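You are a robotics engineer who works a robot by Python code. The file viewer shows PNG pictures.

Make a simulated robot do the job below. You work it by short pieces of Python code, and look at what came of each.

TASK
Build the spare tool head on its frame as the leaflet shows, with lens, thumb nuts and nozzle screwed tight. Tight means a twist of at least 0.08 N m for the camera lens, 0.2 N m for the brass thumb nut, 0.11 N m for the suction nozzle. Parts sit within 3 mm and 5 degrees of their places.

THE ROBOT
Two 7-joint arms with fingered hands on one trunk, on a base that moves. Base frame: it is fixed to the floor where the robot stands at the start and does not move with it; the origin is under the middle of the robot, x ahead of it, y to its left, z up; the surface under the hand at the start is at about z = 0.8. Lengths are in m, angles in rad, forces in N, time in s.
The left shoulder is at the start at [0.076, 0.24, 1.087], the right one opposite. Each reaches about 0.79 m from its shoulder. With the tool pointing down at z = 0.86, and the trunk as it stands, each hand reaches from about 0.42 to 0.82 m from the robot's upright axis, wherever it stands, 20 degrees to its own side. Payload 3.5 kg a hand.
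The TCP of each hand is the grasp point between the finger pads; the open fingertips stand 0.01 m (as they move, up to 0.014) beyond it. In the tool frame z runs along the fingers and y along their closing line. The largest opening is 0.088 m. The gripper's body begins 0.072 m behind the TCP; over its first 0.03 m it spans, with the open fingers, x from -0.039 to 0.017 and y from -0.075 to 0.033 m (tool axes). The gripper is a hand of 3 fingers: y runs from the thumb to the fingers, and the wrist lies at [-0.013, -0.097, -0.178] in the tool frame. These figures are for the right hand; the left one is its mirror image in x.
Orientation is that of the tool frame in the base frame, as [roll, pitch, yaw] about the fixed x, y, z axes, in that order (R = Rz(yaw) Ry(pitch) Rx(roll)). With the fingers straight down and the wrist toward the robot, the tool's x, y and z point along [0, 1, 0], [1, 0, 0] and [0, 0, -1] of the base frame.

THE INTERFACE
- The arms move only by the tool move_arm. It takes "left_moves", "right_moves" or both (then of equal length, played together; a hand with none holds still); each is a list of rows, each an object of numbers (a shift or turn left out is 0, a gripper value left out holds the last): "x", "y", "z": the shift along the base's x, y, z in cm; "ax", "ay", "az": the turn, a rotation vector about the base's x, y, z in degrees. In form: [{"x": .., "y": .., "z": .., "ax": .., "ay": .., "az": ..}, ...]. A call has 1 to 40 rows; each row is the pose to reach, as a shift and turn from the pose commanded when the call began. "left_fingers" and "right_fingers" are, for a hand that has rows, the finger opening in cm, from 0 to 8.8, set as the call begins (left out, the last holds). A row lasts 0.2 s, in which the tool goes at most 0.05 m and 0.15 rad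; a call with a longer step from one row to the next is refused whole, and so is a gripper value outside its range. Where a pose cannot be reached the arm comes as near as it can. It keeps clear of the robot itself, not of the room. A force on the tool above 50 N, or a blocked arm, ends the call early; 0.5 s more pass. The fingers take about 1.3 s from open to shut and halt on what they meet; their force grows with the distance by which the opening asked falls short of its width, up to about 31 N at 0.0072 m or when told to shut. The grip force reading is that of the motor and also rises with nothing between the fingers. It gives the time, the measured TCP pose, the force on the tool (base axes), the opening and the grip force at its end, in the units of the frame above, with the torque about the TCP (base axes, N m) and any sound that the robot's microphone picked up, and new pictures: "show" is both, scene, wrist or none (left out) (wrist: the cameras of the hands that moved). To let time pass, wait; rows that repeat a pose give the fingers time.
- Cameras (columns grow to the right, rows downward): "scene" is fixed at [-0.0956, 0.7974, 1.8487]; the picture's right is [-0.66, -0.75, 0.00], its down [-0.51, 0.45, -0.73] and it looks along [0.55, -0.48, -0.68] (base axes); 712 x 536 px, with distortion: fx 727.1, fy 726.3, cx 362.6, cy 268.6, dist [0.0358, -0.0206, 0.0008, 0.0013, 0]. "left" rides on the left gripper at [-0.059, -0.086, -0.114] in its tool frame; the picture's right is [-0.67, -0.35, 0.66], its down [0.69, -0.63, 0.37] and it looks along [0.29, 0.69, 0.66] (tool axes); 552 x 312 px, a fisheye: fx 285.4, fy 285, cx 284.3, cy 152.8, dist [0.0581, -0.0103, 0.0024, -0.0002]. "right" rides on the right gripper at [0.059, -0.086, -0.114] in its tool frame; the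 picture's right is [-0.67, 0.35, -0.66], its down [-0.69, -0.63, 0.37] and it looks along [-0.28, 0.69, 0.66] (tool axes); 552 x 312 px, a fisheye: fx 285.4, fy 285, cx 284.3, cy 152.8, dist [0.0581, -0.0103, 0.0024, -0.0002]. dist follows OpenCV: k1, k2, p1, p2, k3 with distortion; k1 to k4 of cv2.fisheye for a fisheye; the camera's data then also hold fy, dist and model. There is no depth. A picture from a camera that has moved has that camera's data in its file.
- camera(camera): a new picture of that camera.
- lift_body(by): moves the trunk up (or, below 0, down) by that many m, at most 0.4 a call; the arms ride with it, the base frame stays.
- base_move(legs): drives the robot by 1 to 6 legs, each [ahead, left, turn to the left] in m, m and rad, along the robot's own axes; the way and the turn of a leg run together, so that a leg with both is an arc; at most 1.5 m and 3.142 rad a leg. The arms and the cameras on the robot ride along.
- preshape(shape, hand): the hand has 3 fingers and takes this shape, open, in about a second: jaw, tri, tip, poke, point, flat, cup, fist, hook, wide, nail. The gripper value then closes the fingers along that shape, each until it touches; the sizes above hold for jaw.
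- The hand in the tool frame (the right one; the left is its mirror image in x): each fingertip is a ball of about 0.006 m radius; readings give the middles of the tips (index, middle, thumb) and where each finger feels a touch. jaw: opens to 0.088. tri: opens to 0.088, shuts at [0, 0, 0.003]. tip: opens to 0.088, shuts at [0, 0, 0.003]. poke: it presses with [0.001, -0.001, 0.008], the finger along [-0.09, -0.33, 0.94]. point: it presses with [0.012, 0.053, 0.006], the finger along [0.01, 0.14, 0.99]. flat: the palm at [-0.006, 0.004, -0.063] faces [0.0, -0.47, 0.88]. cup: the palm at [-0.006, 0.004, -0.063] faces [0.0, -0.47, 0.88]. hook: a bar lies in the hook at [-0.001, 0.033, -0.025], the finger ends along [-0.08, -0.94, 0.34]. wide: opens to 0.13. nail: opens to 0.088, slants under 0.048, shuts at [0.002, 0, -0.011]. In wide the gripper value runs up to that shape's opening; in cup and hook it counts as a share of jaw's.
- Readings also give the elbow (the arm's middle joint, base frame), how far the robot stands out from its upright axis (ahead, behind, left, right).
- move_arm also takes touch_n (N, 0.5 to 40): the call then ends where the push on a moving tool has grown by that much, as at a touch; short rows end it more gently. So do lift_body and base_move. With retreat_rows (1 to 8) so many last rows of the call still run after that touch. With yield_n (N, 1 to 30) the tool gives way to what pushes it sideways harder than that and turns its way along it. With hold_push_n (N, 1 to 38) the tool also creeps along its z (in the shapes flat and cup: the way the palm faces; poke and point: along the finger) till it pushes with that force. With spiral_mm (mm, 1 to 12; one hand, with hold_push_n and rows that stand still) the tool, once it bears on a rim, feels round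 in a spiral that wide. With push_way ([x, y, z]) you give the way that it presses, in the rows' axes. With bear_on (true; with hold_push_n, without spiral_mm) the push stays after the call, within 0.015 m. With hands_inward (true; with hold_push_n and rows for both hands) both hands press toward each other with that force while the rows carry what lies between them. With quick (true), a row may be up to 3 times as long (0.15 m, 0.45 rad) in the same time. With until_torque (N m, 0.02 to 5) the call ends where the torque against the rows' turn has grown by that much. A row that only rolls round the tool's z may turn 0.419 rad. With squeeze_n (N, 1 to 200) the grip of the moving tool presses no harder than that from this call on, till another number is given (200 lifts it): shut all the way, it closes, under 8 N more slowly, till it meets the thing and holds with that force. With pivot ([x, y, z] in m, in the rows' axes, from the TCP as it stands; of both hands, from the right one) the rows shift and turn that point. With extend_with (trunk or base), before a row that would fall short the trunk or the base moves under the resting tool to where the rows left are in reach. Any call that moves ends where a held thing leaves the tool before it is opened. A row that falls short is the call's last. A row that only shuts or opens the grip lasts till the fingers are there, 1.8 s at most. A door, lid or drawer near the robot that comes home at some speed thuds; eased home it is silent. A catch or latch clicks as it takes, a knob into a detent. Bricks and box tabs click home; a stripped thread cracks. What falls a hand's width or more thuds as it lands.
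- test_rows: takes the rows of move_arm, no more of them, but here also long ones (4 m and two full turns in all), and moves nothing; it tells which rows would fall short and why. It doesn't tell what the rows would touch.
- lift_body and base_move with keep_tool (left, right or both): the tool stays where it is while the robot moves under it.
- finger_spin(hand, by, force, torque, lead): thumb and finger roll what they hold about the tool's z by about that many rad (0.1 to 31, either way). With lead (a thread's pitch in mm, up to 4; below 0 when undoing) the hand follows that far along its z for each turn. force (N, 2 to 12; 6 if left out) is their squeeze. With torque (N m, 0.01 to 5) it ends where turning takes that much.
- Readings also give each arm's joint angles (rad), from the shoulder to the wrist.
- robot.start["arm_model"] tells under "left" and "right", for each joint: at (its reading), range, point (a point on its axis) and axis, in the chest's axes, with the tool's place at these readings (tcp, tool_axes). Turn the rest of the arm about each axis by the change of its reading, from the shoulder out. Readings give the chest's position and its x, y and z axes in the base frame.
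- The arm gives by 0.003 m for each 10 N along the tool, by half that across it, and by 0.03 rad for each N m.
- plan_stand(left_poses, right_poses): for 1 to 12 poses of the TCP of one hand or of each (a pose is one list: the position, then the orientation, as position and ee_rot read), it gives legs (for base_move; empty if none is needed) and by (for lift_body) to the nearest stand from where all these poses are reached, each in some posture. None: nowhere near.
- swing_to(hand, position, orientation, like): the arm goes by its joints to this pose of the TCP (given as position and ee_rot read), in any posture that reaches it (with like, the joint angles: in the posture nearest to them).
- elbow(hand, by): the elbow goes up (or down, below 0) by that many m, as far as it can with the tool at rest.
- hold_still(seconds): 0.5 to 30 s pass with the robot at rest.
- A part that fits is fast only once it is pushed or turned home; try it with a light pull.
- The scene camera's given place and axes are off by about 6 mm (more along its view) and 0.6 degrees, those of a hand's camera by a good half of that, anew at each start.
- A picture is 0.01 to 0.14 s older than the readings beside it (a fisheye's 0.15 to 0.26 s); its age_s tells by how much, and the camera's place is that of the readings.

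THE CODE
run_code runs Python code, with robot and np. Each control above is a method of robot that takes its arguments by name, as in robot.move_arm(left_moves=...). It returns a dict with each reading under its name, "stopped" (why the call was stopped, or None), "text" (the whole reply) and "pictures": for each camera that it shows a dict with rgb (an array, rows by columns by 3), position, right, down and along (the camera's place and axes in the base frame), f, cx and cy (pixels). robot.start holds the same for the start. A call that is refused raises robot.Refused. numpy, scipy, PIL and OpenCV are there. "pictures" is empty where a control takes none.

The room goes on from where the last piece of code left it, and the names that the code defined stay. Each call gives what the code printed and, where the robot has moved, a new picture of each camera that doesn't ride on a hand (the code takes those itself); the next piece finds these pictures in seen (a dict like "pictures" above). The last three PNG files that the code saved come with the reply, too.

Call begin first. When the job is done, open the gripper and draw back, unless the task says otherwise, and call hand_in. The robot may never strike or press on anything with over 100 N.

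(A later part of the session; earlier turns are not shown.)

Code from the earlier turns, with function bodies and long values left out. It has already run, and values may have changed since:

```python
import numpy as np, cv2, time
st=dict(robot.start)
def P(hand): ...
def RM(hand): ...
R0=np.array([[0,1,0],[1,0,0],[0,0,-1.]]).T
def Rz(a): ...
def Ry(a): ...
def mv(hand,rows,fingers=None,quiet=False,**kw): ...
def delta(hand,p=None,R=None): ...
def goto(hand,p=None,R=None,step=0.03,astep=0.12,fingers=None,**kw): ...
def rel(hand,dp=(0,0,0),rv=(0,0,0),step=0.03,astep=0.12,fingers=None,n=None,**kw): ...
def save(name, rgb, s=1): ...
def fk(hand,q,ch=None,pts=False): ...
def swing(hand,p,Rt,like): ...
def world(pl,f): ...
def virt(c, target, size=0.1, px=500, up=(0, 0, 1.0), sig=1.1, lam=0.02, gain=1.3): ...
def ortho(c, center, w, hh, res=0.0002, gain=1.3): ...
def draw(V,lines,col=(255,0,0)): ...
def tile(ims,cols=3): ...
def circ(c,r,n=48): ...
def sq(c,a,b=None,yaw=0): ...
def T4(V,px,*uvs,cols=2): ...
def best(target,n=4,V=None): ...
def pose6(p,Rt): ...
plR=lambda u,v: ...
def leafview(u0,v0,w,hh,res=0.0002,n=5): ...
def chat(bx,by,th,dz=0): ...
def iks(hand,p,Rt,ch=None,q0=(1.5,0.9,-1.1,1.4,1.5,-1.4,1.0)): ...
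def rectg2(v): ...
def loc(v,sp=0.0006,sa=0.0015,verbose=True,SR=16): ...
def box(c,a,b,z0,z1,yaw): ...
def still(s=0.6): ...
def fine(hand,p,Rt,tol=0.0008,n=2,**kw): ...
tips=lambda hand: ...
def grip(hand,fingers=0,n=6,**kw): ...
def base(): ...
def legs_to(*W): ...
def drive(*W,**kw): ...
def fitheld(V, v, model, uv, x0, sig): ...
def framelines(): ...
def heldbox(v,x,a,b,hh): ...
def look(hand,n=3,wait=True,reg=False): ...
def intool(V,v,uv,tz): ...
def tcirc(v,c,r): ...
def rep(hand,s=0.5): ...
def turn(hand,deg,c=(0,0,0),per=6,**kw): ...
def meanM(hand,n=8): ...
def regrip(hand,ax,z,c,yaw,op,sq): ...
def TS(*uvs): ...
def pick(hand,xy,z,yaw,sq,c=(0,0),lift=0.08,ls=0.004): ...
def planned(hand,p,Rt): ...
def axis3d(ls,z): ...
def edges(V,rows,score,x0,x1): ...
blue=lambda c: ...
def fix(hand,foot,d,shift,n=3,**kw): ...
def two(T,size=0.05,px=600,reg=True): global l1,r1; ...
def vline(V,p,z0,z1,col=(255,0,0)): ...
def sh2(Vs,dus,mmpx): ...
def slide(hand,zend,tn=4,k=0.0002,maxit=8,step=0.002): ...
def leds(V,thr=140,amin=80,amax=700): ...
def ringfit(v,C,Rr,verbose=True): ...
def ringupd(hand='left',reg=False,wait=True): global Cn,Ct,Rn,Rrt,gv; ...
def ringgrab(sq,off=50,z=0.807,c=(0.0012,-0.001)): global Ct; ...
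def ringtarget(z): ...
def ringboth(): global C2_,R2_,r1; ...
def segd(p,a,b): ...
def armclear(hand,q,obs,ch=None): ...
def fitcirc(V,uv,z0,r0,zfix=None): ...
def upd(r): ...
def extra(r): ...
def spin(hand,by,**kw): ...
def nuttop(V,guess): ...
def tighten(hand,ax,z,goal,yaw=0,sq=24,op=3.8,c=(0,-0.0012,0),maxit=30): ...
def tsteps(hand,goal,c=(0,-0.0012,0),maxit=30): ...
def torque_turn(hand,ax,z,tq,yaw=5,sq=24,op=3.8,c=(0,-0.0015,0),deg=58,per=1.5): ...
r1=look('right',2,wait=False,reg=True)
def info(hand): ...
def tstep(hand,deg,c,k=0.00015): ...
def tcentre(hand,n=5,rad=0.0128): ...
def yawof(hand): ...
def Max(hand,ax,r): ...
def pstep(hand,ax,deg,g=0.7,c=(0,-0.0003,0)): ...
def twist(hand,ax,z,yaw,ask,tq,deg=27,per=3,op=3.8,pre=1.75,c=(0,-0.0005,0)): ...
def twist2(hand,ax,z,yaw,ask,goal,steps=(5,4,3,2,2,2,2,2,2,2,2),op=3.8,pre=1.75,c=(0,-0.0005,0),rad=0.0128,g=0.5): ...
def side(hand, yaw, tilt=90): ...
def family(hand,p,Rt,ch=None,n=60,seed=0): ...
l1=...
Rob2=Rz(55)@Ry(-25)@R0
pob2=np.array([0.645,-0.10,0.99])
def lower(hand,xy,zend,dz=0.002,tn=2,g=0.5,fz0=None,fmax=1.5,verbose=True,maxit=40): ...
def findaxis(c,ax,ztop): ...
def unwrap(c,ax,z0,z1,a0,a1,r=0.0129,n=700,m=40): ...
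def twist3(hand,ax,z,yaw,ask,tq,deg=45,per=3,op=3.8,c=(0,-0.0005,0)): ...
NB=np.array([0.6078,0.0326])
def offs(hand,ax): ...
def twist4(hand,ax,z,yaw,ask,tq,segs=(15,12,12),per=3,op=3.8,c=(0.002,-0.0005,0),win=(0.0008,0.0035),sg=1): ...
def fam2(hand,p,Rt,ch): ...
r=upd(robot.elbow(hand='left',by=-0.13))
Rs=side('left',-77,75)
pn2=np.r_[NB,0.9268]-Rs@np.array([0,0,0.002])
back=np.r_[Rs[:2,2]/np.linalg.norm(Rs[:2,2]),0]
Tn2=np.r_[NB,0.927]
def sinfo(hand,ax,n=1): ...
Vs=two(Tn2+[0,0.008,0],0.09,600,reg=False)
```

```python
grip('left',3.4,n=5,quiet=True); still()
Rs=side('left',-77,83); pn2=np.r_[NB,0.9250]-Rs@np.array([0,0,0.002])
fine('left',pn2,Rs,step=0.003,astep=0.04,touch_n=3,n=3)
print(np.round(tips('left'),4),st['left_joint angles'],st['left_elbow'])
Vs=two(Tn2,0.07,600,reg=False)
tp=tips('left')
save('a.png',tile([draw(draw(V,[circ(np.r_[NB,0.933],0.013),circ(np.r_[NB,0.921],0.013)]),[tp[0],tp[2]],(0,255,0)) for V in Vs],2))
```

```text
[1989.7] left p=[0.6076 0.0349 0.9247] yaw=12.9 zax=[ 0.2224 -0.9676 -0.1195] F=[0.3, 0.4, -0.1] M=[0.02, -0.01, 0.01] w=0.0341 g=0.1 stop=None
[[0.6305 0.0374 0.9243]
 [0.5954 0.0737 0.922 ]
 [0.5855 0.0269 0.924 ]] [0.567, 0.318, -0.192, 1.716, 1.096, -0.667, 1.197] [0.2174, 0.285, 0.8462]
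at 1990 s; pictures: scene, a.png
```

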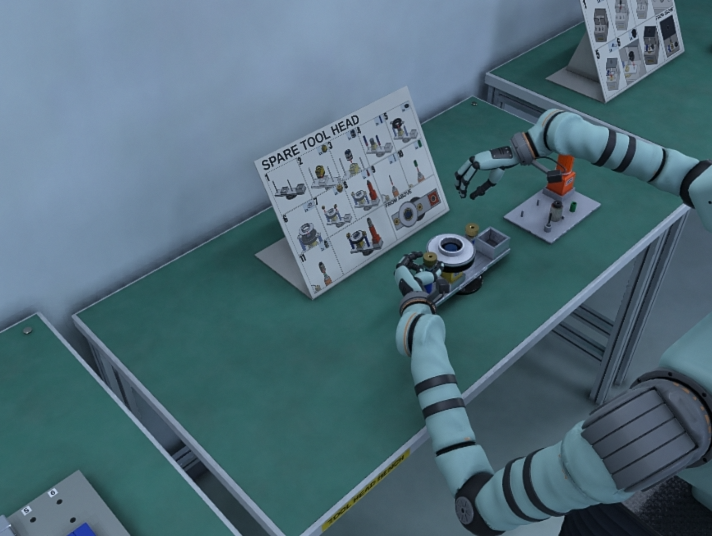

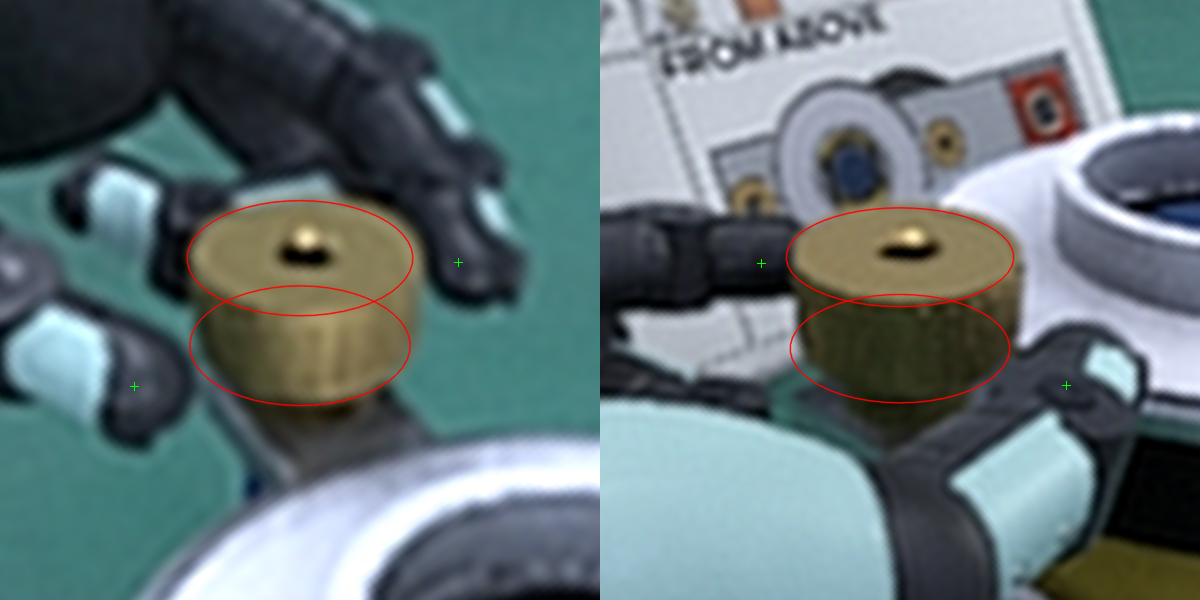

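```python
for w in (2.3,1.9):
    grip('left',w,n=5,quiet=True); sinfo('left',NB,2)
```

```text
head=-77.1 p=[0.6077 0.0349 0.9246] off=[-0.3 -0.4  2.2] Max=[-0.017 -0.002] F=[0.27, 0.09, 0.15] g=5.0 w=0.0253
     tips [[-1.4, 16.7, 2.9], [0.0, -20.0, 2.1]] touch [[0.6, 12.2, 2.9], [0.5, -12.4, 2.8]] mid [0.6082 0.0322 0.9237] 
  head=-77.1 p=[0.6069 0.0323 0.9328] off=[ 0.   0.9 -0.1] Max=[ 0.012 -0.038] F=[-0.45, -2.13, 19.76] g=0.8 w=0.0182
     tips [[-2.7, 11.2, 3.5], [0.7, -16.4, 3.5]] touch [[0.6, 10.8, 2.8], [0.2, -12.1, 2.0]] mid [0.6068 0.0299 0.9321]
at 1996 s; pictures: scene
```

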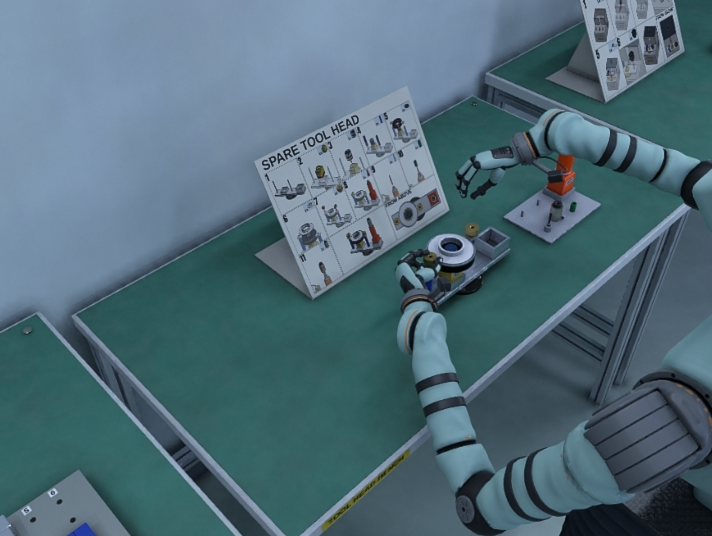

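```python
print(st['left_joint angles'])
grip('left',3.4,n=5,quiet=True); still(); print(P('left'),st['left_joint angles'])
pn2=np.r_[NB+[0.0004,-0.0004],0.9255]-Rs@np.array([0,0,0.002])
fine('left',pn2,Rs,step=0.003,astep=0.04,touch_n=3,n=3)
for sq_ in (4,7,10,13):
    r=grip('left',0,n=7 if sq_==4 else 2,quiet=True,squeeze_n=sq_); print(sq_,P('left'),r['left_ft_force']); sinfo('left',NB,1)
    if abs(st['left_mean force'][2])>6: break
```

```text
[0.576, 0.318, -0.19, 1.716, 1.101, -0.658, 1.19]
[0.6081 0.0328 0.9361] [0.578, 0.316, -0.187, 1.731, 1.093, -0.667, 1.203]
[2003.5] left p=[0.6079 0.0335 0.9254] yaw=13.2 zax=[ 0.2257 -0.9662 -0.1245] F=[1.0, -0.6, 0.4] M=[-0.02, -0.02, 0.01] w=0.0344 g=0.1 stop=None
4 [0.6083 0.0329 0.9258] [-1.2, -0.4, -0.3]
  head=-76.9 p=[0.6083 0.0329 0.9258] off=[-0.  -0.6  0.2] Max=[0.01] F=[-0.35, -0.49, 0.11] g=4.0 w=0.0222
     tips [[-0.2, 16.4, 3.2], [0.2, -17.9, 2.1]] touch [[-0.5, 12.7, 3.0], [0.0, -13.4, 1.9]] mid [0.6085 0.0304 0.9257] 
7 [0.6084 0.0328 0.9257] [0.2, -0.6, -0.8]
  head=-76.9 p=[0.6084 0.0328 0.9257] off=[-0.  -0.6  0.1] Max=[0.05] F=[0.28, -0.51, 0.18] g=7.5 w=0.0212
     tips [[-0.2, 16.4, 3.2], [0.2, -17.9, 2.1]] touch [[0.0, 11.5, 2.7], [0.8, -12.3, 1.0]] mid [0.6084 0.031  0.9251] 
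10 [0.6082 0.0328 0.9257] [1.1, -1.4, -0.5]
  head=-77.0 p=[0.6082 0.0328 0.9258] off=[-0.  -0.4  0.1] Max=[0.029] F=[0.7, -2.21, 0.05] g=9.6 w=0.021
     tips [[0.3, 14.7, 2.9], [0.1, -17.3, 2.7]] touch [[-0.3, 12.0, 3.6], [-0.2, -13.4, 1.2]] mid [0.6081 0.0303 0.9258] 
13 [0.608  0.0329 0.926 ] [0.3, -2.8, -0.1]
  head=-77.0 p=[0.6083 0.0329 0.9255] off=[-0.  -0.6  0.2] Max=[0.009] F=[0.83, -2.2, -0.04] g=13.3 w=0.0198
     tips [[-0.3, 14.5, 2.3], [-1.2, -16.9, 3.3]] touch [[-1.0, 12.2, 3.5], [0.2, -12.3, 1.4]] mid [0.6088 0.0305 0.9256]
at 2010 s; pictures: scene
```

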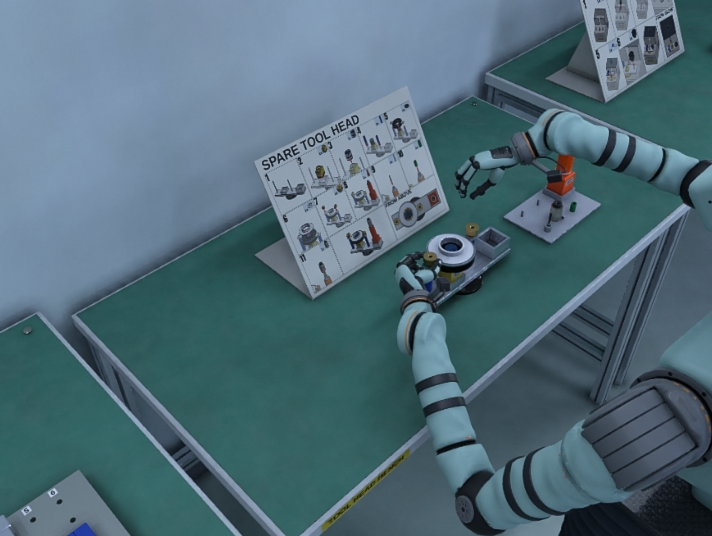

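```python
for sq_ in (16,19,22):
    r=grip('left',0,n=2,quiet=True,squeeze_n=sq_); print(sq_,P('left'),r['left_ft_force'],r['stopped'],extra(r)); sinfo('left',NB,1)
    if abs(st['left_mean force'][2])>5 or np.hypot(*st['left_mean force'][:2])>7: break
```

```text
16 [0.6082 0.0328 0.9254] [0.2, -3.0, -0.2] None []
  head=-77.0 p=[0.6081 0.0325 0.926 ] off=[ 0.  -0.3 -0.2] Max=[0.029] F=[0.95, -2.83, -0.03] g=16.6 w=0.0192
     tips [[0.2, 15.4, 3.5], [0.4, -17.2, 2.1]] touch [[0.1, 12.1, 3.5], [-0.5, -12.6, 1.4]] mid [0.6084 0.0301 0.9259] 
19 [0.6083 0.0325 0.9261] [1.1, -2.5, -1.0] None []
  head=-77.1 p=[0.6081 0.0329 0.9259] off=[-0.  -0.4  0.2] Max=[0.089] F=[0.14, -2.79, -0.29] g=18.7 w=0.0188
     tips [[-2.9, 15.1, 3.5], [-0.3, -16.7, 1.4]] touch [[-3.6, 12.3, 3.4], [-1.0, -13.3, 0.3]] mid [0.6081 0.0307 0.9279] 
22 [0.6084 0.0327 0.9273] [1.5, -3.0, -0.9] None []
  head=-77.0 p=[0.6084 0.0327 0.9273] off=[ 0.  -0.6 -0. ] Max=[0.038] F=[1.31, -3.09, -0.24] g=22.1 w=0.018
     tips [[0.0, 15.3, 3.0], [-0.6, -16.2, 1.9]] touch [[-0.1, 12.2, 2.0], [-0.8, -13.4, 0.6]] mid [0.6081 0.0313 0.9276]
at 2014 s; pictures: scene
```

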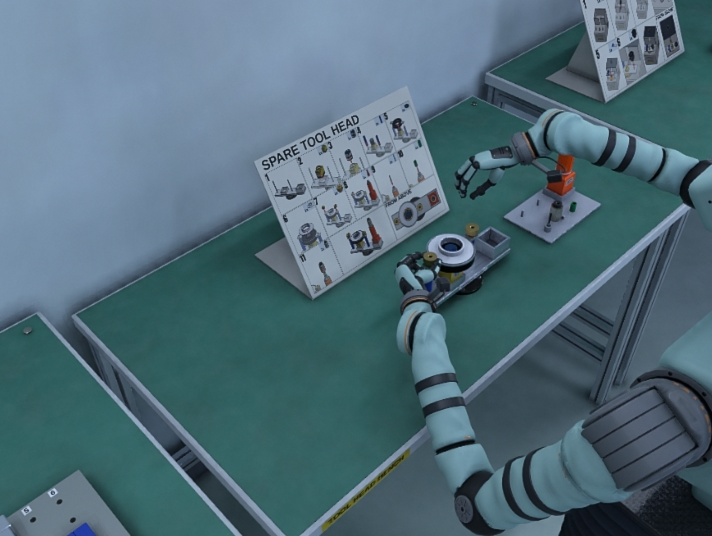

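```python
def sturn(hand,ax,deg,n=2,d=(0,0,0),**kw):
    r=mv(hand,[dict(az=deg*(i+1)/n,x=d[0]*100*(i+1)/n,y=d[1]*100*(i+1)/n,z=d[2]*100*(i+1)/n) for i in range(n)],quiet=True,pivot=[float(x) for x in np.r_[ax-P(hand)[:2],0]],**kw)
    m=Max(hand,ax,r); print('  turn',deg,'M',round(m,3),r[hand+'_ft_force'],r['stopped']); return m
for i in range(7):
    m0=sturn('left',NB,-3.0,d=(0,0.0003 if i<3 else 0,-0.0003 if P('left')[2]>0.9275 else 0)); m1=sinfo('left',NB,1)
    F=np.array(st['left_mean force']); tp=np.array(st['left_fingertips'])
    if (m0+m1)/2>0.265 or abs(F[2])>6 or np.hypot(*F[:2])>10 or tp[0,1]-tp[2,1]<0.027 or P('left')[2]>0.9295: break
```

```text
turn -3.0 M 0.168 [0.9, -2.6, -0.3] None
  head=-79.9 p=[0.6085 0.0328 0.9274] off=[-0.  -0.7  0.1] Max=[0.108] F=[1.67, -2.6, 0.3] g=22.4 w=0.0178
     tips [[0.0, 15.3, 3.0], [-1.2, -16.6, 3.3]] touch [[0.1, 12.0, 2.8], [-1.1, -12.8, 1.0]] mid [0.6084 0.0308 0.9277] 
  turn -3.0 M 0.085 [0.7, -4.0, -0.4] None
  head=-82.9 p=[0.609  0.0332 0.9264] off=[-0.1 -1.3  0.4] Max=[0.065] F=[1.02, -2.88, -0.3] g=22.1 w=0.0176
     tips [[0.0, 15.3, 3.0], [-1.2, -16.6, 3.3]] touch [[0.3, 12.3, 2.6], [-0.8, -14.1, 2.7]] mid [0.6084 0.0304 0.9263] 
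  turn -3.0 M -0.012 [2.6, -4.2, -0.1] None
  head=-86.1 p=[0.6085 0.0323 0.9267] off=[ 0.  -0.7 -0.3] Max=[0.077] F=[2.17, -4.66, -0.1] g=21.9 w=0.0176
     tips [[0.0, 15.3, 3.0], [-1.2, -16.6, 3.3]] touch [[-0.4, 11.7, 2.1], [-0.2, -13.4, 2.8]] mid [0.6078 0.0298 0.9267] 
  turn -3.0 M 0.063 [0.2, -4.5, -0.4] None
  head=-89.0 p=[0.6069 0.0314 0.9258] off=[ 0.1  0.9 -1.2] Max=[0.077] F=[0.76, -5.25, -0.55] g=22.3 w=0.0176
     tips [[-0.5, 14.7, 3.2], [0.2, -16.4, 2.9]] touch [[-0.1, 11.6, 1.4], [-0.4, -12.4, 2.0]] mid [0.6065 0.0297 0.9258] 
  turn -3.0 M 0.107 [-0.4, -5.5, 0.7] None
  head=-91.9 p=[0.6081 0.0304 0.9266] off=[ 0.3 -0.4 -2.2] Max=[0.12] F=[0.77, -6.4, -0.32] g=22.0 w=0.0176
     tips [[-0.5, 14.7, 3.2], [0.2, -16.4, 2.9]] touch [[0.5, 12.0, 2.1], [0.2, -12.6, 2.3]] mid [0.6077 0.0283 0.926 ] 
  turn -3.0 M 0.185 [2.3, -6.4, 0.4] None
  head=-94.9 p=[0.6079 0.03   0.9266] off=[ 0.3 -0.3 -2.6] Max=[0.176] F=[1.98, -7.32, -0.23] g=22.2 w=0.0176
     tips [[-0.5, 14.7, 3.2], [0.2, -16.4, 2.9]] touch [[0.5, 13.0, 2.1], [-0.1, -12.3, 0.8]] mid [0.6081 0.0286 0.9262] 
  turn -3.0 M 0.066 [-0.4, -9.2, 0.0] None
  head=-98.2 p=[0.6058 0.0277 0.9287] off=[ 0.6  1.3 -5.1] Max=[0.016] F=[-1.2, -9.67, -0.08] g=21.7 w=0.0175
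     tips [[-0.5, 14.7, 3.2], [1.1, -14.4, 2.9]] touch [[0.3, 13.4, 1.7], [0.4, -11.3, 0.2]] mid [0.6067 0.0267 0.9282]
at 2022 s; pictures: scene
```

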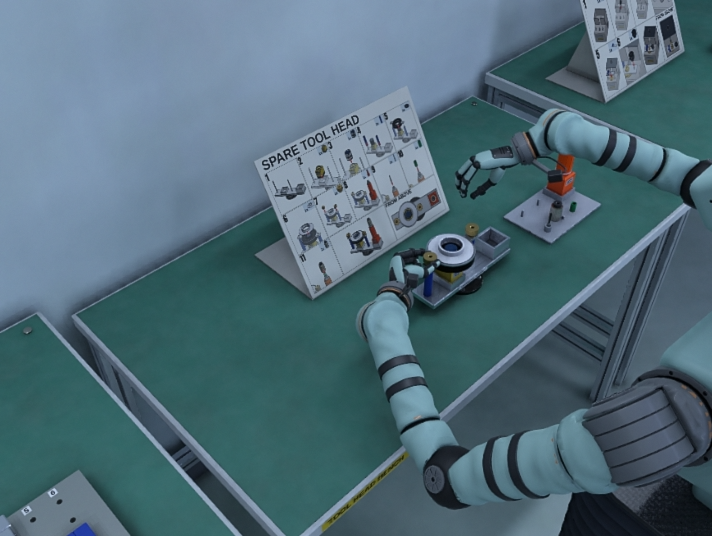

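```python
grip('left',3.4,n=5,quiet=True); sinfo('left',NB,1)
def plier(hand,ax,head,sq_,deg,per,tq,z=0.9255,zo=0.004,tilt=83,op=3.4):
    Rs=side(hand,head,tilt); p=np.r_[ax,z]-Rs@np.array([0,0,zo])
    fine(hand,p,Rs,step=0.003,astep=0.06,touch_n=4,n=3)
    grip(hand,0,n=7,quiet=True,squeeze_n=6)
    r=grip(hand,0,n=3,quiet=True,squeeze_n=sq_); o=RM(hand).T@(np.r_[ax,P(hand)[2]]-P(hand))
    print('  grip',r[hand+'_grasp_force'],'M',round(Max(hand,ax,r),3),r[hand+'_ft_force'],'off',(o*1000).round(1),'z',P(hand)[2],r['stopped'])
    if abs(r[hand+'_ft_force'][2])>6 or abs(P(hand)[2]-z)>0.003: grip(hand,op,n=5,quiet=True); return None
    t0=st['t']; h0=np.degrees(np.arctan2(RM(hand)[1,2],RM(hand)[0,2]))
    m=sturn(hand,ax,-deg,n=int(round(deg/per)),until_torque=tq); Rr=RM(hand); o=Rr.T@(np.r_[ax,P(hand)[2]]-P(hand))
    print('   dt',round(st['t']-t0,2),'turned',round(h0-np.degrees(np.arctan2(Rr[1,2],Rr[0,2])),1),'off',(o*1000).round(1),'z',P(hand)[2],'g',st[hand+'_grasp_force'],'tips',(np.array(st[hand+'_fingertips'])[[0,2]]*1000).round(1).tolist())
    r=grip(hand,op,n=5,quiet=True); print('   released',r[hand+'_ft_force'],P(hand))
    return m
NB=np.array([0.6081,0.0324])
m=plier('left',NB,-74,27,18,6,0.26)
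```

```text
head=-98.1 p=[0.6048 0.0279 0.928 ] off=[ 0.6  2.3 -5. ] Max=[-0.016] F=[0.12, 0.13, 0.33] g=0.1 w=0.0347
     tips [[0.1, 23.2, 2.8], [0.0, -24.4, 3.0]] touch [[nan, nan, nan], [nan, nan, nan]] mid [nan nan nan] 
[2031.3] left p=[0.6066 0.037  0.9267] yaw=15.9 zax=[ 0.2722 -0.9543 -0.1235] F=[-0.5, 0.1, -0.8] M=[-0.05, -0.02, -0.04] w=0.0347 g=0.1 stop=None
  grip 26.6 M 0.012 [-3.0, 2.9, -0.8] off [-0.7 -0.3  5.3] z 0.9274 None
  turn -18 M 0.283 [1.9, 1.7, -0.8] None
   dt 1.8 turned 17.4 off [-0.4  0.3  3.3] z 0.9284 g 26.8 tips [[-0.1, 15.0, 2.3], [0.1, -16.6, 3.0]]
   released [-0.6, 0.8, -0.4] [0.6076 0.0357 0.9287]
at 2039 s; pictures: scene
```

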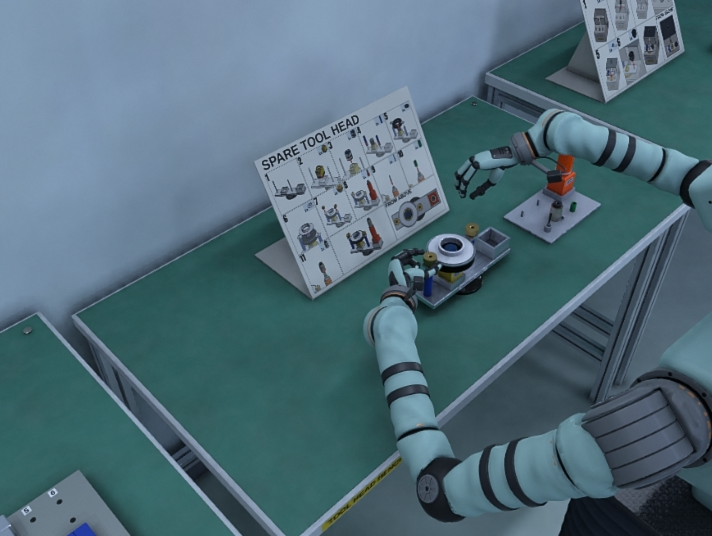

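```python
m=plier('left',NB,-74,27,18,6,0.26,z=0.925,zo=0.0035)
```

```text
[2043.8] left p=[0.6068 0.0349 0.9251] yaw=16.0 zax=[ 0.2728 -0.9545 -0.1204] F=[0.1, 0.5, 0.6] M=[0.02, 0.0, 0.0] w=0.0343 g=0.1 stop=None
  grip 27.1 M 0.023 [-0.3, -2.7, 1.7] off [-0.1  0.8  0.6] z 0.923 None
  turn -18 M 0.065 [-2.5, -4.6, 0.0] None
   dt 1.4 turned 17.5 off [-0.1 -1.3  0.4] z 0.9236 g 27.3 tips [[-1.1, 14.2, 3.8], [-1.0, -15.6, 2.9]]
   released [-0.4, 0.1, -0.2] [0.6094 0.0345 0.9248]
at 2051 s; pictures: scene
```

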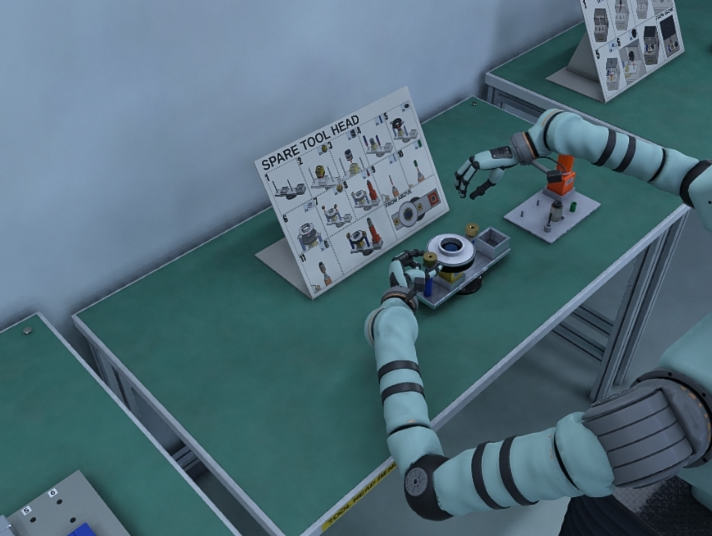

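```python
pob3=np.array([0.675,-0.025,0.978])
goto('right',pob3,Rob2,step=0.015,quiet=True,touch_n=5); still()
def knurl(ax,a0=170,a1=320,hand='right',n=5):
    c=look(hand,n=n); a=findaxis(c,ax,0.933); u=unwrap(c,a,0.9225,0.9325,a0,a1,n=750,m=50); return c,u
def showk(us,name='a.png'):
    S=[]
    for u in us:
        g=u.sum(2); g=g-cv2.GaussianBlur(g,(0,0),25); S.append(np.clip(128+g*2.5,0,255)); S.append(np.zeros((3,g.shape[1])))
    save(name,np.vstack(S),1.5)
KS=[knurl(NB)]
for k in range(3):
    m=plier('left',NB,-74,27,18,6,0.26,z=0.926,zo=0.0045); KS.append(knurl(NB))
showk([k[1] for k in KS]); save('b.png',tile([virt(k[0],np.r_[NB,0.928],0.045,300) for k in KS],4))
```

```text
[2060.9] left p=[0.6063 0.0377 0.9265] yaw=16.1 zax=[ 0.2745 -0.9538 -0.1224] F=[-0.3, 0.0, 0.0] M=[0.02, -0.01, 0.0] w=0.035 g=0.1 stop=None
  grip 26.8 M 0.026 [-0.7, 2.8, -0.3] off [-0.9  1.1  7.1] z 0.9263 None
  turn -18 M -0.023 [1.2, 10.0, -0.2] stopped in row 3 (left hand): the torque grew by the amount asked; the commanded pose is now the measured one
   dt 1.0 turned 7.2 off [-0.9  2.1  8.3] z 0.9271 g 26.9 tips [[-0.4, 14.7, 3.7], [0.1, -13.5, 2.7]]
   released [-0.1, 0.2, -0.5] [0.6058 0.0418 0.9275]
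[2073.1] left p=[0.6065 0.0363 0.927 ] yaw=16.1 zax=[ 0.2746 -0.954  -0.1204] F=[0.9, 0.3, -0.1] M=[0.0, 0.01, -0.03] w=0.0337 g=0.0 stop=None
  grip 26.8 M -0.02 [-0.2, 2.0, 0.2] off [-0.6 -0.9  4.9] z 0.9264 None
  turn -18 M 0.242 [-1.0, -1.1, 0.6] stopped in row 3 (left hand): the torque grew by the amount asked; the commanded pose is now the measured one
   dt 2.0 turned 17.3 off [-0.4 -1.2  3.3] z 0.9261 g 27.1 tips [[-0.1, 12.5, 2.7], [-1.7, -18.6, 2.2]]
   released [-0.1, -0.6, -0.2] [0.6094 0.0367 0.9268]
[2086.2] left p=[0.6055 0.0374 0.9255] yaw=16.0 zax=[ 0.2738 -0.954  -0.1225] F=[0.3, 0.3, -0.1] M=[0.0, 0.0, -0.01] w=0.0351 g=0.1 stop=None
  grip 26.7 M 0.015 [-1.3, 0.9, -0.8] off [-0.7  0.5  6. ] z 0.927 None
  turn -18 M 0.09 [-3.7, 8.8, 1.2] None
   dt 1.1 turned 17.6 off [-1.3 -0.1  9.8] z 0.9256 g 27.1 tips [[-1.1, 13.3, 1.7], [-1.1, -14.9, 2.3]]
   released [0.7, 0.0, 0.2] [0.6095 0.0405 0.9254]
at 2093 s; pictures: scene, a.png, b.png
```

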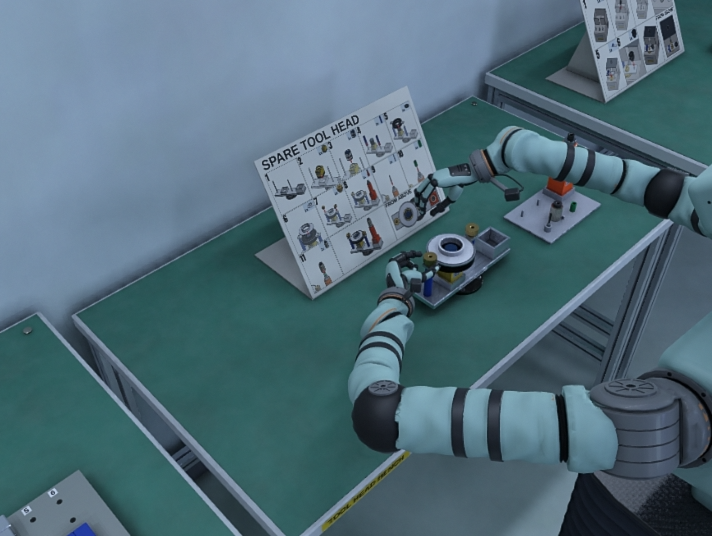

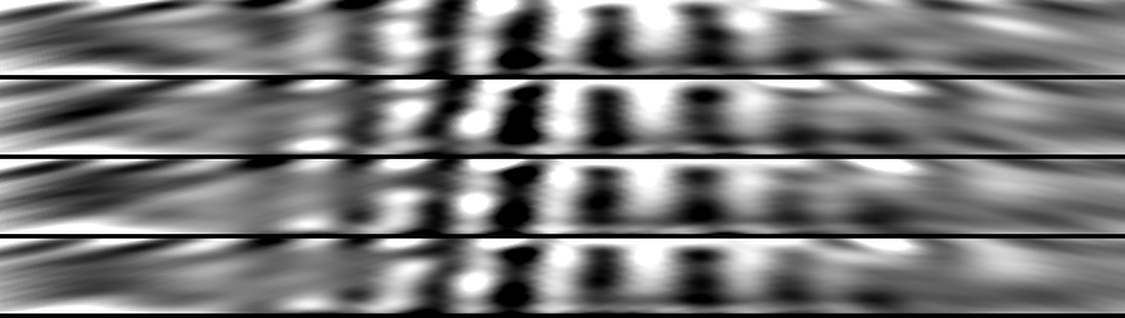

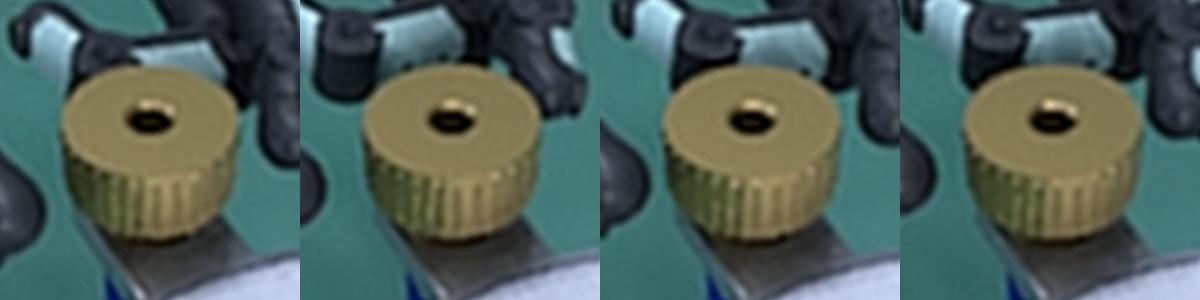

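```python
Rr=RM('left'); rel('left',-0.04*Rr[:,2]+[0,0,0.004],step=0.008,touch_n=5,quiet=True)
goto('left',(0.60,0.10,0.99),side('left',-88,60),astep=0.08,quiet=True); print(st['left_joint angles'],st['left_elbow'])
goto('right',(0.62,-0.10,1.02),Rob2,step=0.02,quiet=True)
upd(robot.preshape(shape='tip',hand='right')); grip('right',3.4,n=4,quiet=True)
goto('right',(0.61,-0.17,1.0),side('right',95,40),astep=0.08,quiet=True); still()
print(st['right_joint angles'],st['right_elbow'],P('right'))
Rol=Rz(-55)@Ry(-25)@R0; pol=np.array([0.683,-0.03,0.98]); print(iks('left',pol,Rol,None,[1.5,0.8,-0.8,1.4,1.7,-1.1,0.3]))
```

```text
[1.751, 1.292, -1.77, 1.803, 0.979, 0.016, 1.979] [0.2921, 0.4282, 1.1806]
[1.204, 1.115, -0.754, 1.667, 1.763, -1.011, 1.154] [0.2929, -0.4718, 1.0772] [ 0.6086 -0.1721  1.0018]
(array([ 1.32,  0.49, -0.59,  1.17,  1.57, -1.02, -0.07]), np.float64(0.0), np.float64(0.9), array([0.37, 0.27, 1.02]))
at 2106 s; pictures: scene
```

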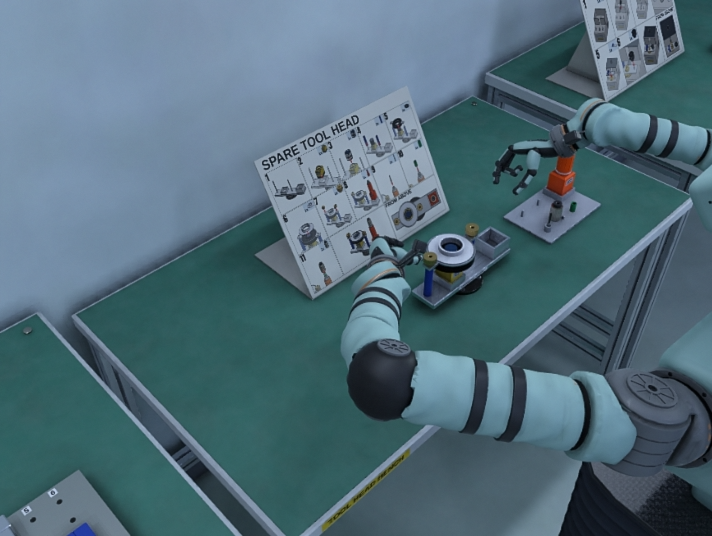

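```python
r=upd(robot.elbow(hand='left',by=-0.15)); print(st['left_joint angles'],st['left_elbow'],P('left'),extra(r))
r=upd(robot.elbow(hand='right',by=-0.11)); print(st['right_joint angles'],st['right_elbow'],P('right'),extra(r))
if st['left_joint angles'][5]<-0.3:
    goto('left',(0.64,0.06,1.01),Rol,astep=0.08,quiet=True); grip('left',1.5,n=3,quiet=True)
    goto('left',pol,Rol,step=0.015,quiet=True,touch_n=5); print(st['left_joint angles'],st['left_elbow'],P('left'))
```

```text
[1.754, 1.288, -1.773, 1.801, 0.979, 0.017, 1.979] [0.2932, 0.4292, 1.1818] [0.5997 0.0983 0.9903] ['left hand out of reach, approached as far as the arm can: row 1']
[0.976, 0.7, -0.164, 1.655, 1.604, -1.59, 1.218] [0.3037, -0.408, 0.9718] [ 0.6089 -0.1704  1.0006] []
at 2107 s; pictures: scene
```

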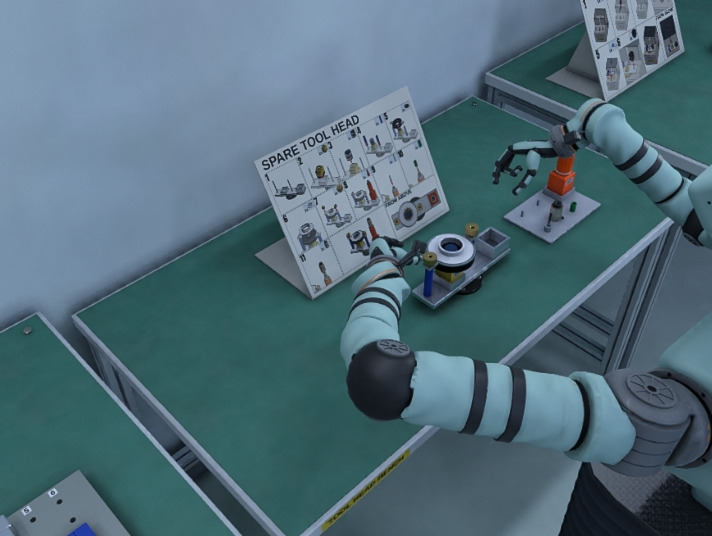

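```python
goto('left',(0.60,0.13,1.04),None,step=0.015,quiet=True); print(st['left_joint angles'])
goto('left',(0.60,0.13,1.04),side('left',-88,25),astep=0.06,quiet=True); print(st['left_joint angles'],st['left_elbow'],P('left'))
```

```text
[2.164, 1.318, -2.224, 1.785, 0.862, 0.243, 2.145]
[2.531, 1.086, -2.587, 1.782, 0.225, 0.133, 2.875] [0.2723, 0.3503, 1.3236] [0.5992 0.1308 1.0385]
at 2111 s; pictures: scene
```

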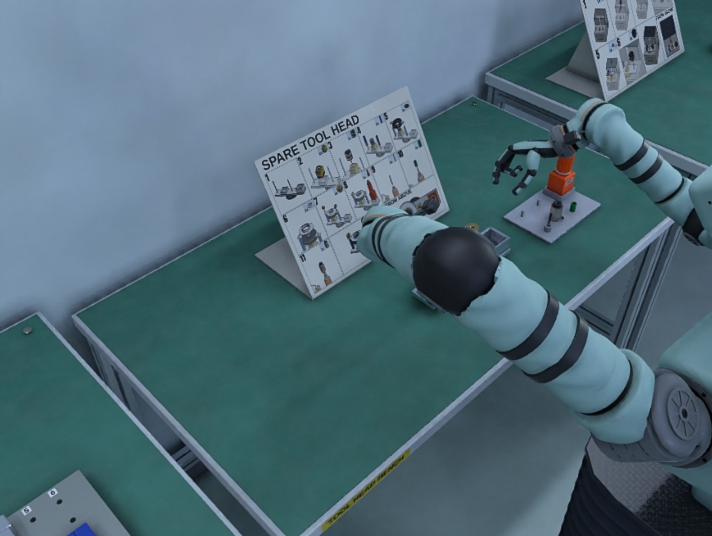

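```python
pt=np.array([0.58,0.16,1.05]); Rt=side('left',-88,20)
qt,e,m,el=iks('left',pt,Rt,None,[1.5,1.1,-1.0,1.8,1.6,-1.1,1.3]); print(qt,e,m,el)
q0=np.array(st['left_joint angles'])
for s in np.linspace(0,1,9):
    p_,R_=fk('left',q0+(qt-q0)*s); print(round(s,2),p_.round(3),R_[:,2].round(2))
```

```text
[ 1.54  1.29 -1.02  1.84  1.74 -1.32  1.5 ] 0.0 0.68 [0.29 0.44 1.16]
0.0 [0.597 0.13  1.042] [ 0.03 -0.62 -0.79]
0.12 [0.614 0.1   1.048] [ 0.12 -0.65 -0.75]
0.25 [0.627 0.084 1.054] [ 0.2  -0.65 -0.73]
0.38 [0.636 0.081 1.058] [ 0.26 -0.62 -0.74]
0.5 [0.64  0.087 1.057] [ 0.29 -0.58 -0.76]
0.62 [0.635 0.1   1.054] [ 0.27 -0.52 -0.81]
0.75 [0.623 0.117 1.049] [ 0.21 -0.46 -0.86]
0.88 [0.604 0.137 1.046] [ 0.11 -0.4  -0.91]
1.0 [0.578 0.159 1.045] [-0.   -0.33 -0.94]
at 2111 s; pictures: none, as the robot has not moved
```

```python
swing('left',pt,Rt,qt)
if st['left_joint angles'][5]<-0.5:
    goto('left',(0.64,0.06,1.01),Rol,astep=0.08,quiet=True); grip('left',1.5,n=3,quiet=True)
    goto('left',pol,Rol,step=0.015,quiet=True,touch_n=5); print(st['left_joint angles'],st['left_elbow'],P('left'))
    goto('right',(0.615,-0.15,0.96),side('right',104,80),astep=0.06,step=0.012,quiet=True,touch_n=8); still()
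    print(st['right_joint angles'],st['right_elbow'],P('right'))
```

```text
[2113.3] left p=[0.5805 0.1606 1.0496] yaw=2.0 zax=[ 0.0094 -0.3409 -0.9401] F=[-0.1, 0.4, -0.5] M=[0.01, 0.0, 0.02] w=0.0346 g=0.1 stop=None
[1.571, 1.309, -1.018, 1.855, 1.758, -1.333, 1.518] [0.2896, 0.4395, 1.1604]
[1.435, 0.634, -0.88, 1.222, 1.7, -0.812, -0.037] [0.3779, 0.2944, 1.0541] [ 0.6823 -0.0313  0.9796]
[0.82, 0.424, 0.065, 1.304, 2.032, -1.405, 0.764] [0.2833, -0.3522, 0.898] [ 0.6143 -0.1485  0.9596]
at 2126 s; pictures: scene
```

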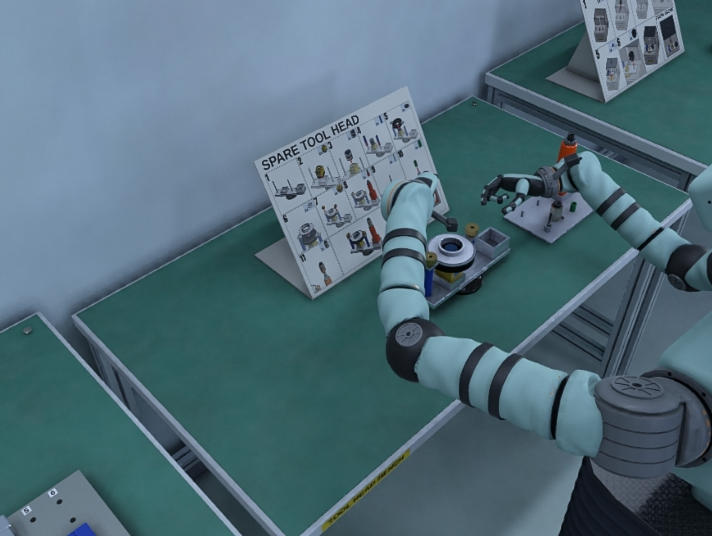

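```python
NA=np.array([0.6157,-0.0912])
Rs=side('right',103,83); pn1=np.r_[NA,0.926]-Rs@np.array([0,0,0.004])
back=np.r_[Rs[:2,2]/np.linalg.norm(Rs[:2,2]),0]
goto('right',pn1-0.03*back+[0,0,0.008],Rs,step=0.008,astep=0.06,touch_n=5,quiet=True)
fine('right',pn1-0.018*back,Rs,step=0.004,touch_n=3)
print(st['right_joint angles'],st['right_elbow'])
Tn1=np.r_[NA,0.927]
Vs=two(Tn1-[0,0.008,0],0.08,600,reg=False); tp=tips('right')
save('a.png',tile([draw(draw(V,[circ(np.r_[NA,0.933],0.013),circ(np.r_[NA,0.921],0.013)]),[tp[0],tp[2]],(0,255,0)) for V in Vs],2))
print(findaxis(r1,NA,0.933),findaxis(l1,NA,0.933))
```

```text
[2131.6] right p=[ 0.6215 -0.114   0.9263] yaw=13.5 zax=[-0.2313  0.9649 -0.1244] F=[-0.2, 0.9, 0.1] M=[-0.01, 0.0, 0.03] w=0.0345 g=0.0 stop=None
[0.819, 0.318, 0.058, 1.215, 1.993, -1.337, 0.639] [0.2792, -0.3194, 0.8888]
[ 0.6146 -0.0956] [ 0.6141 -0.0896]
at 2132 s; pictures: scene, a.png
```

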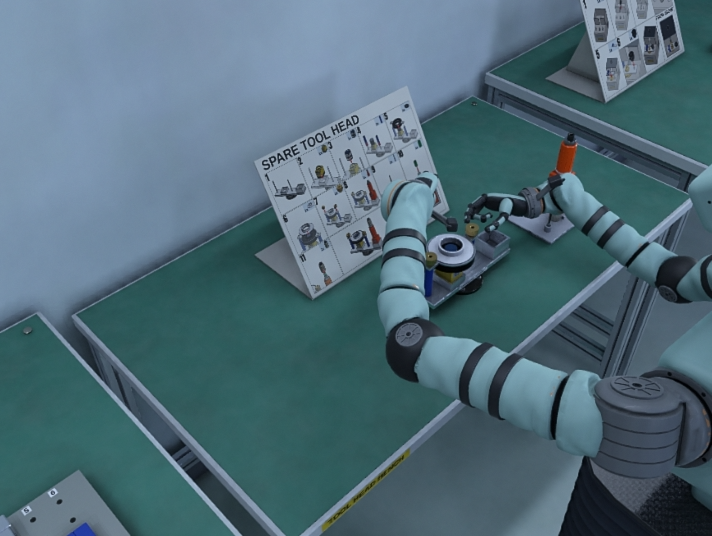

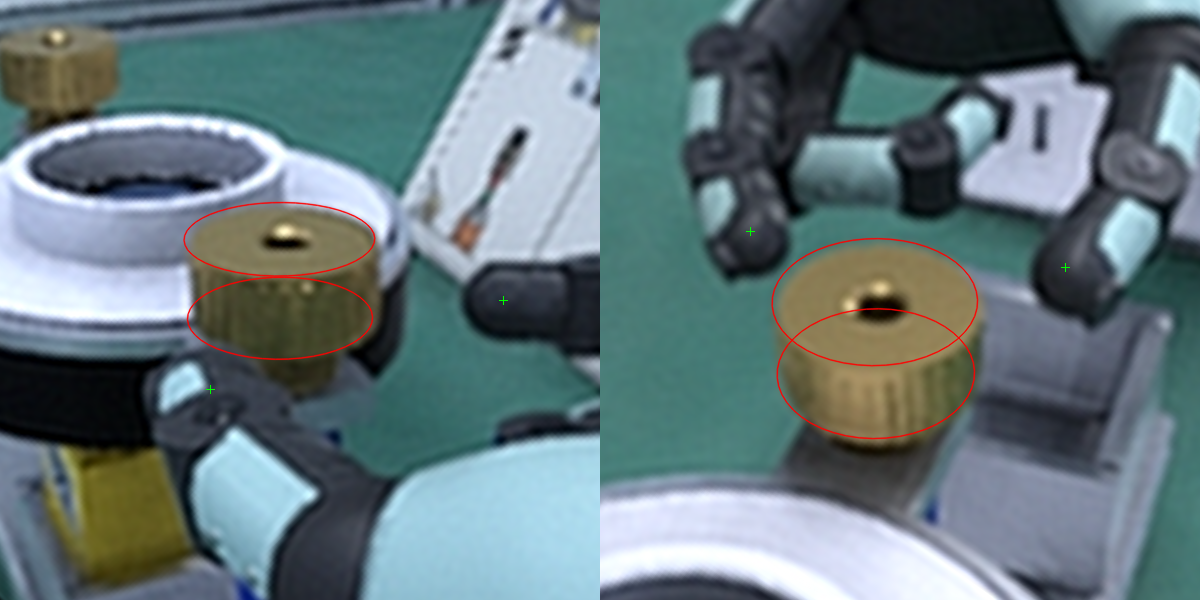

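```python
NA=np.array([0.6154,-0.0921])
pn1=np.r_[NA,0.926]-Rs@np.array([0,0,0.003])
fine('right',pn1,Rs,step=0.003,touch_n=3,n=3)
grip('right',0,n=7,quiet=True,squeeze_n=5); sinfo('right',NA,3)
grip('right',3.4,n=5,quiet=True)
KS=[knurl(NA,40,190,'left')]
m=plier('right',NA,103,27,18,6,0.26,z=0.926,zo=0.003); KS.append(knurl(NA,40,190,'left'))
showk([k[1] for k in KS]); save('b.png',tile([virt(k[0],np.r_[NA,0.928],0.06,400) for k in KS],2))
```

```text
[2137.8] right p=[ 0.6165 -0.0936  0.9264] yaw=13.3 zax=[-0.2292  0.9663 -0.1175] F=[0.3, 0.6, -0.7] M=[0.02, -0.01, -0.02] w=0.0345 g=0.1 stop=None
  head=103.3 p=[ 0.6165 -0.0936  0.9264] off=[ 0.2 -0.7  1.7] Max=[-0.001 -0.031 -0.02 ] F=[-0.17, 0.21, -0.09] g=5.1 w=0.0217
     tips [[0.1, 16.6, 3.1], [-0.9, -16.1, 2.3]] touch [[0.0, 13.7, 2.9], [-0.2, -11.8, 3.0]] mid [ 0.6168 -0.0906  0.9259] 
[2148.1] right p=[ 0.6159 -0.0987  0.9274] yaw=13.3 zax=[-0.2288  0.9656 -0.1235] F=[-0.3, -1.1, -0.1] M=[-0.01, -0.01, 0.01] w=0.0324 g=0.1 stop=None
  grip 27.3 M 0.022 [1.8, -4.8, 0.8] off [0.9 1.3 7.3] z 0.9267 None
  turn -18 M 0.084 [-0.9, -15.0, 0.1] None
   dt 1.1 turned 18.2 off [ 1.9  1.2 15.1] z 0.926 g 5.1 tips [[1.2, 11.6, 2.0], [0.3, -7.2, 0.7]]
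   released [-0.1, 0.3, 0.1] [ 0.6137 -0.1079  0.9279]
at 2156 s; pictures: scene, a.png, b.png
```

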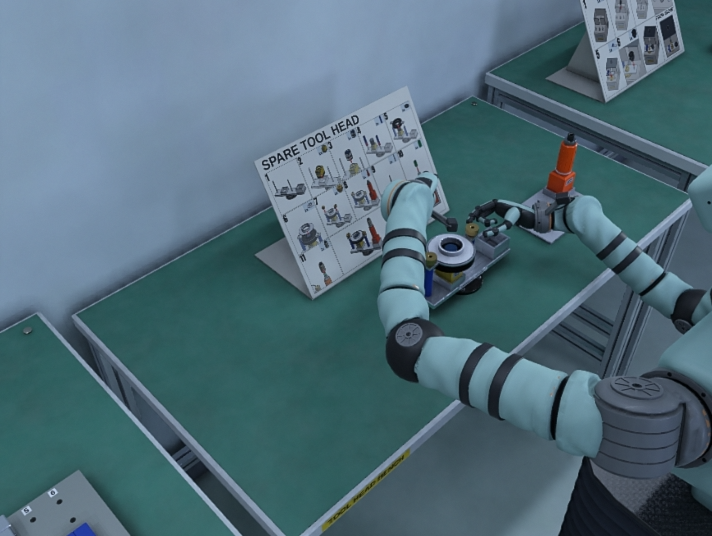

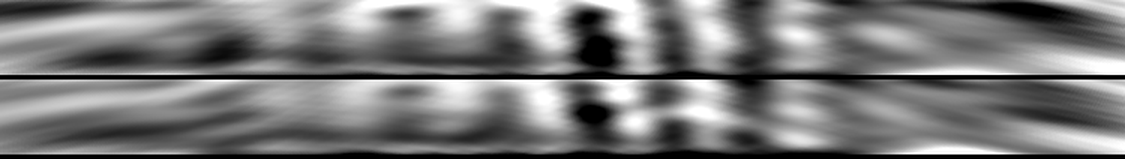

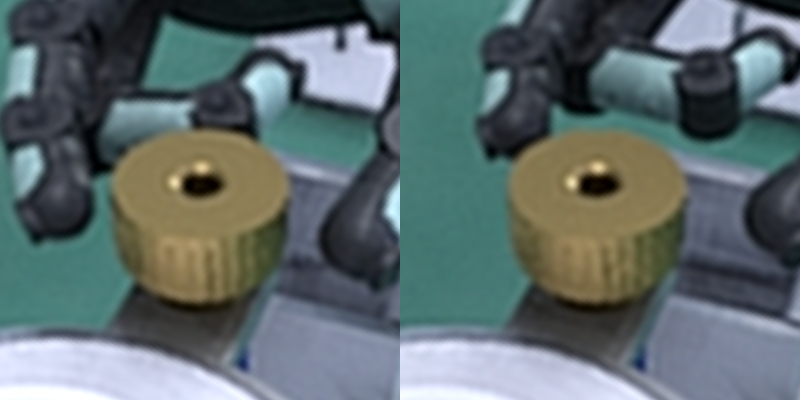

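```python
def servo(hand,p,Rt=None,tol=0.0008,n=8,g=0.6,**kw):
    p=np.array(p,float)
    if np.linalg.norm(p-P(hand))>0.004 or (Rt is not None and np.linalg.norm(delta(hand,p,Rt)[1])>0.015):
        r=goto(hand,p,Rt,quiet=True,**kw)
        if r['stopped']: print('  servo stop',r['stopped']); return False
    for i in range(n):
        still(0.5); e=p-P(hand)
        if np.linalg.norm(e[:2])<tol and abs(e[2])<max(tol,0.001): return True
        rel(hand,e*g,n=2,quiet=True)
    still(0.5); return np.linalg.norm((p-P(hand))[:2])<tol*1.5
def plier(hand,ax,head,sq_,deg,per,tq,z=0.926,zo=0.003,tilt=83,op=3.4,win=(0.0015,0.0048)):
    Rs=side(hand,head,tilt); p=np.r_[ax,z]-Rs@np.array([0,0,zo])
    for k in range(4):
        servo(hand,p,Rs,tol=0.001,step=0.003,astep=0.06,touch_n=4)
        grip(hand,0,n=7,quiet=True,squeeze_n=6)
        o=RM(hand).T@(np.r_[ax,P(hand)[2]]-P(hand))
        if win[0]<o[2]<win[1]:
            r=grip(hand,0,n=3,quiet=True,squeeze_n=sq_); o=RM(hand).T@(np.r_[ax,P(hand)[2]]-P(hand))
            print('  grip',r[hand+'_grasp_force'],'M',round(Max(hand,ax,r),3),r[hand+'_ft_force'],'off',(o*1000).round(1),'z',P(hand)[2],r['stopped'])
            if abs(r[hand+'_ft_force'][2])<6 and abs(P(hand)[2]-z)<0.003 and win[0]-0.0007<o[2]<win[1]+0.0005: break
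        grip(hand,op,n=5,quiet=True)
    else: return None
    t0=st['t']; h0=np.degrees(np.arctan2(RM(hand)[1,2],RM(hand)[0,2]))
    m=sturn(hand,ax,-deg,n=int(round(deg/per)),until_torque=tq); Rr=RM(hand); o=Rr.T@(np.r_[ax,P(hand)[2]]-P(hand))
    print('   dt',round(st['t']-t0,2),'turned',round(h0-np.degrees(np.arctan2(Rr[1,2],Rr[0,2])),1),'off',(o*1000).round(1),'z',P(hand)[2],'g',st[hand+'_grasp_force'],'tips',(np.array(st[hand+'_fingertips'])[[0,2]]*1000).round(1).tolist())
    r=grip(hand,op,n=5,quiet=True); print('   released',r[hand+'_ft_force'],P(hand))
    return m
NA=np.array([0.6162,-0.0917])
for k in range(2):
    m=plier('right',NA,103,27,18,6,0.26); KS.append(knurl(NA,40,190,'left'))
showk([k[1] for k in KS]); print(st['right_joint angles'],st['right_elbow'])
```

```text
grip 26.7 M 0.019 [-0.2, 0.4, 0.1] off [0.4 0.8 3.1] z 0.9262 None
  turn -18 M 0.168 [-1.6, -4.6, -0.2] None
   dt 1.0 turned 17.9 off [0.6 0.8 4.7] z 0.9258 g 26.7 tips [[1.0, 15.8, 3.1], [0.1, -15.0, 2.2]]
   released [0.1, 0.8, -0.5] [ 0.6152 -0.0962  0.9253]
  grip 27.8 M 0.001 [0.2, 1.1, -0.4] off [ 0.3 -0.2  2.4] z 0.9266 None
  turn -18 M -0.018 [-3.7, -7.4, 1.1] None
   dt 1.0 turned 18.2 off [ 1.  -0.3  8.5] z 0.9261 g 26.7 tips [[0.8, 14.5, 2.9], [0.0, -15.2, 1.9]]
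   released [0.3, -1.2, -0.1] [ 0.6157 -0.0963  0.9268]
[0.632, 0.26, -0.024, 1.574, 1.497, -0.918, 0.88] [0.2313, -0.3149, 0.8487]
at 2184 s; pictures: scene, a.png
```

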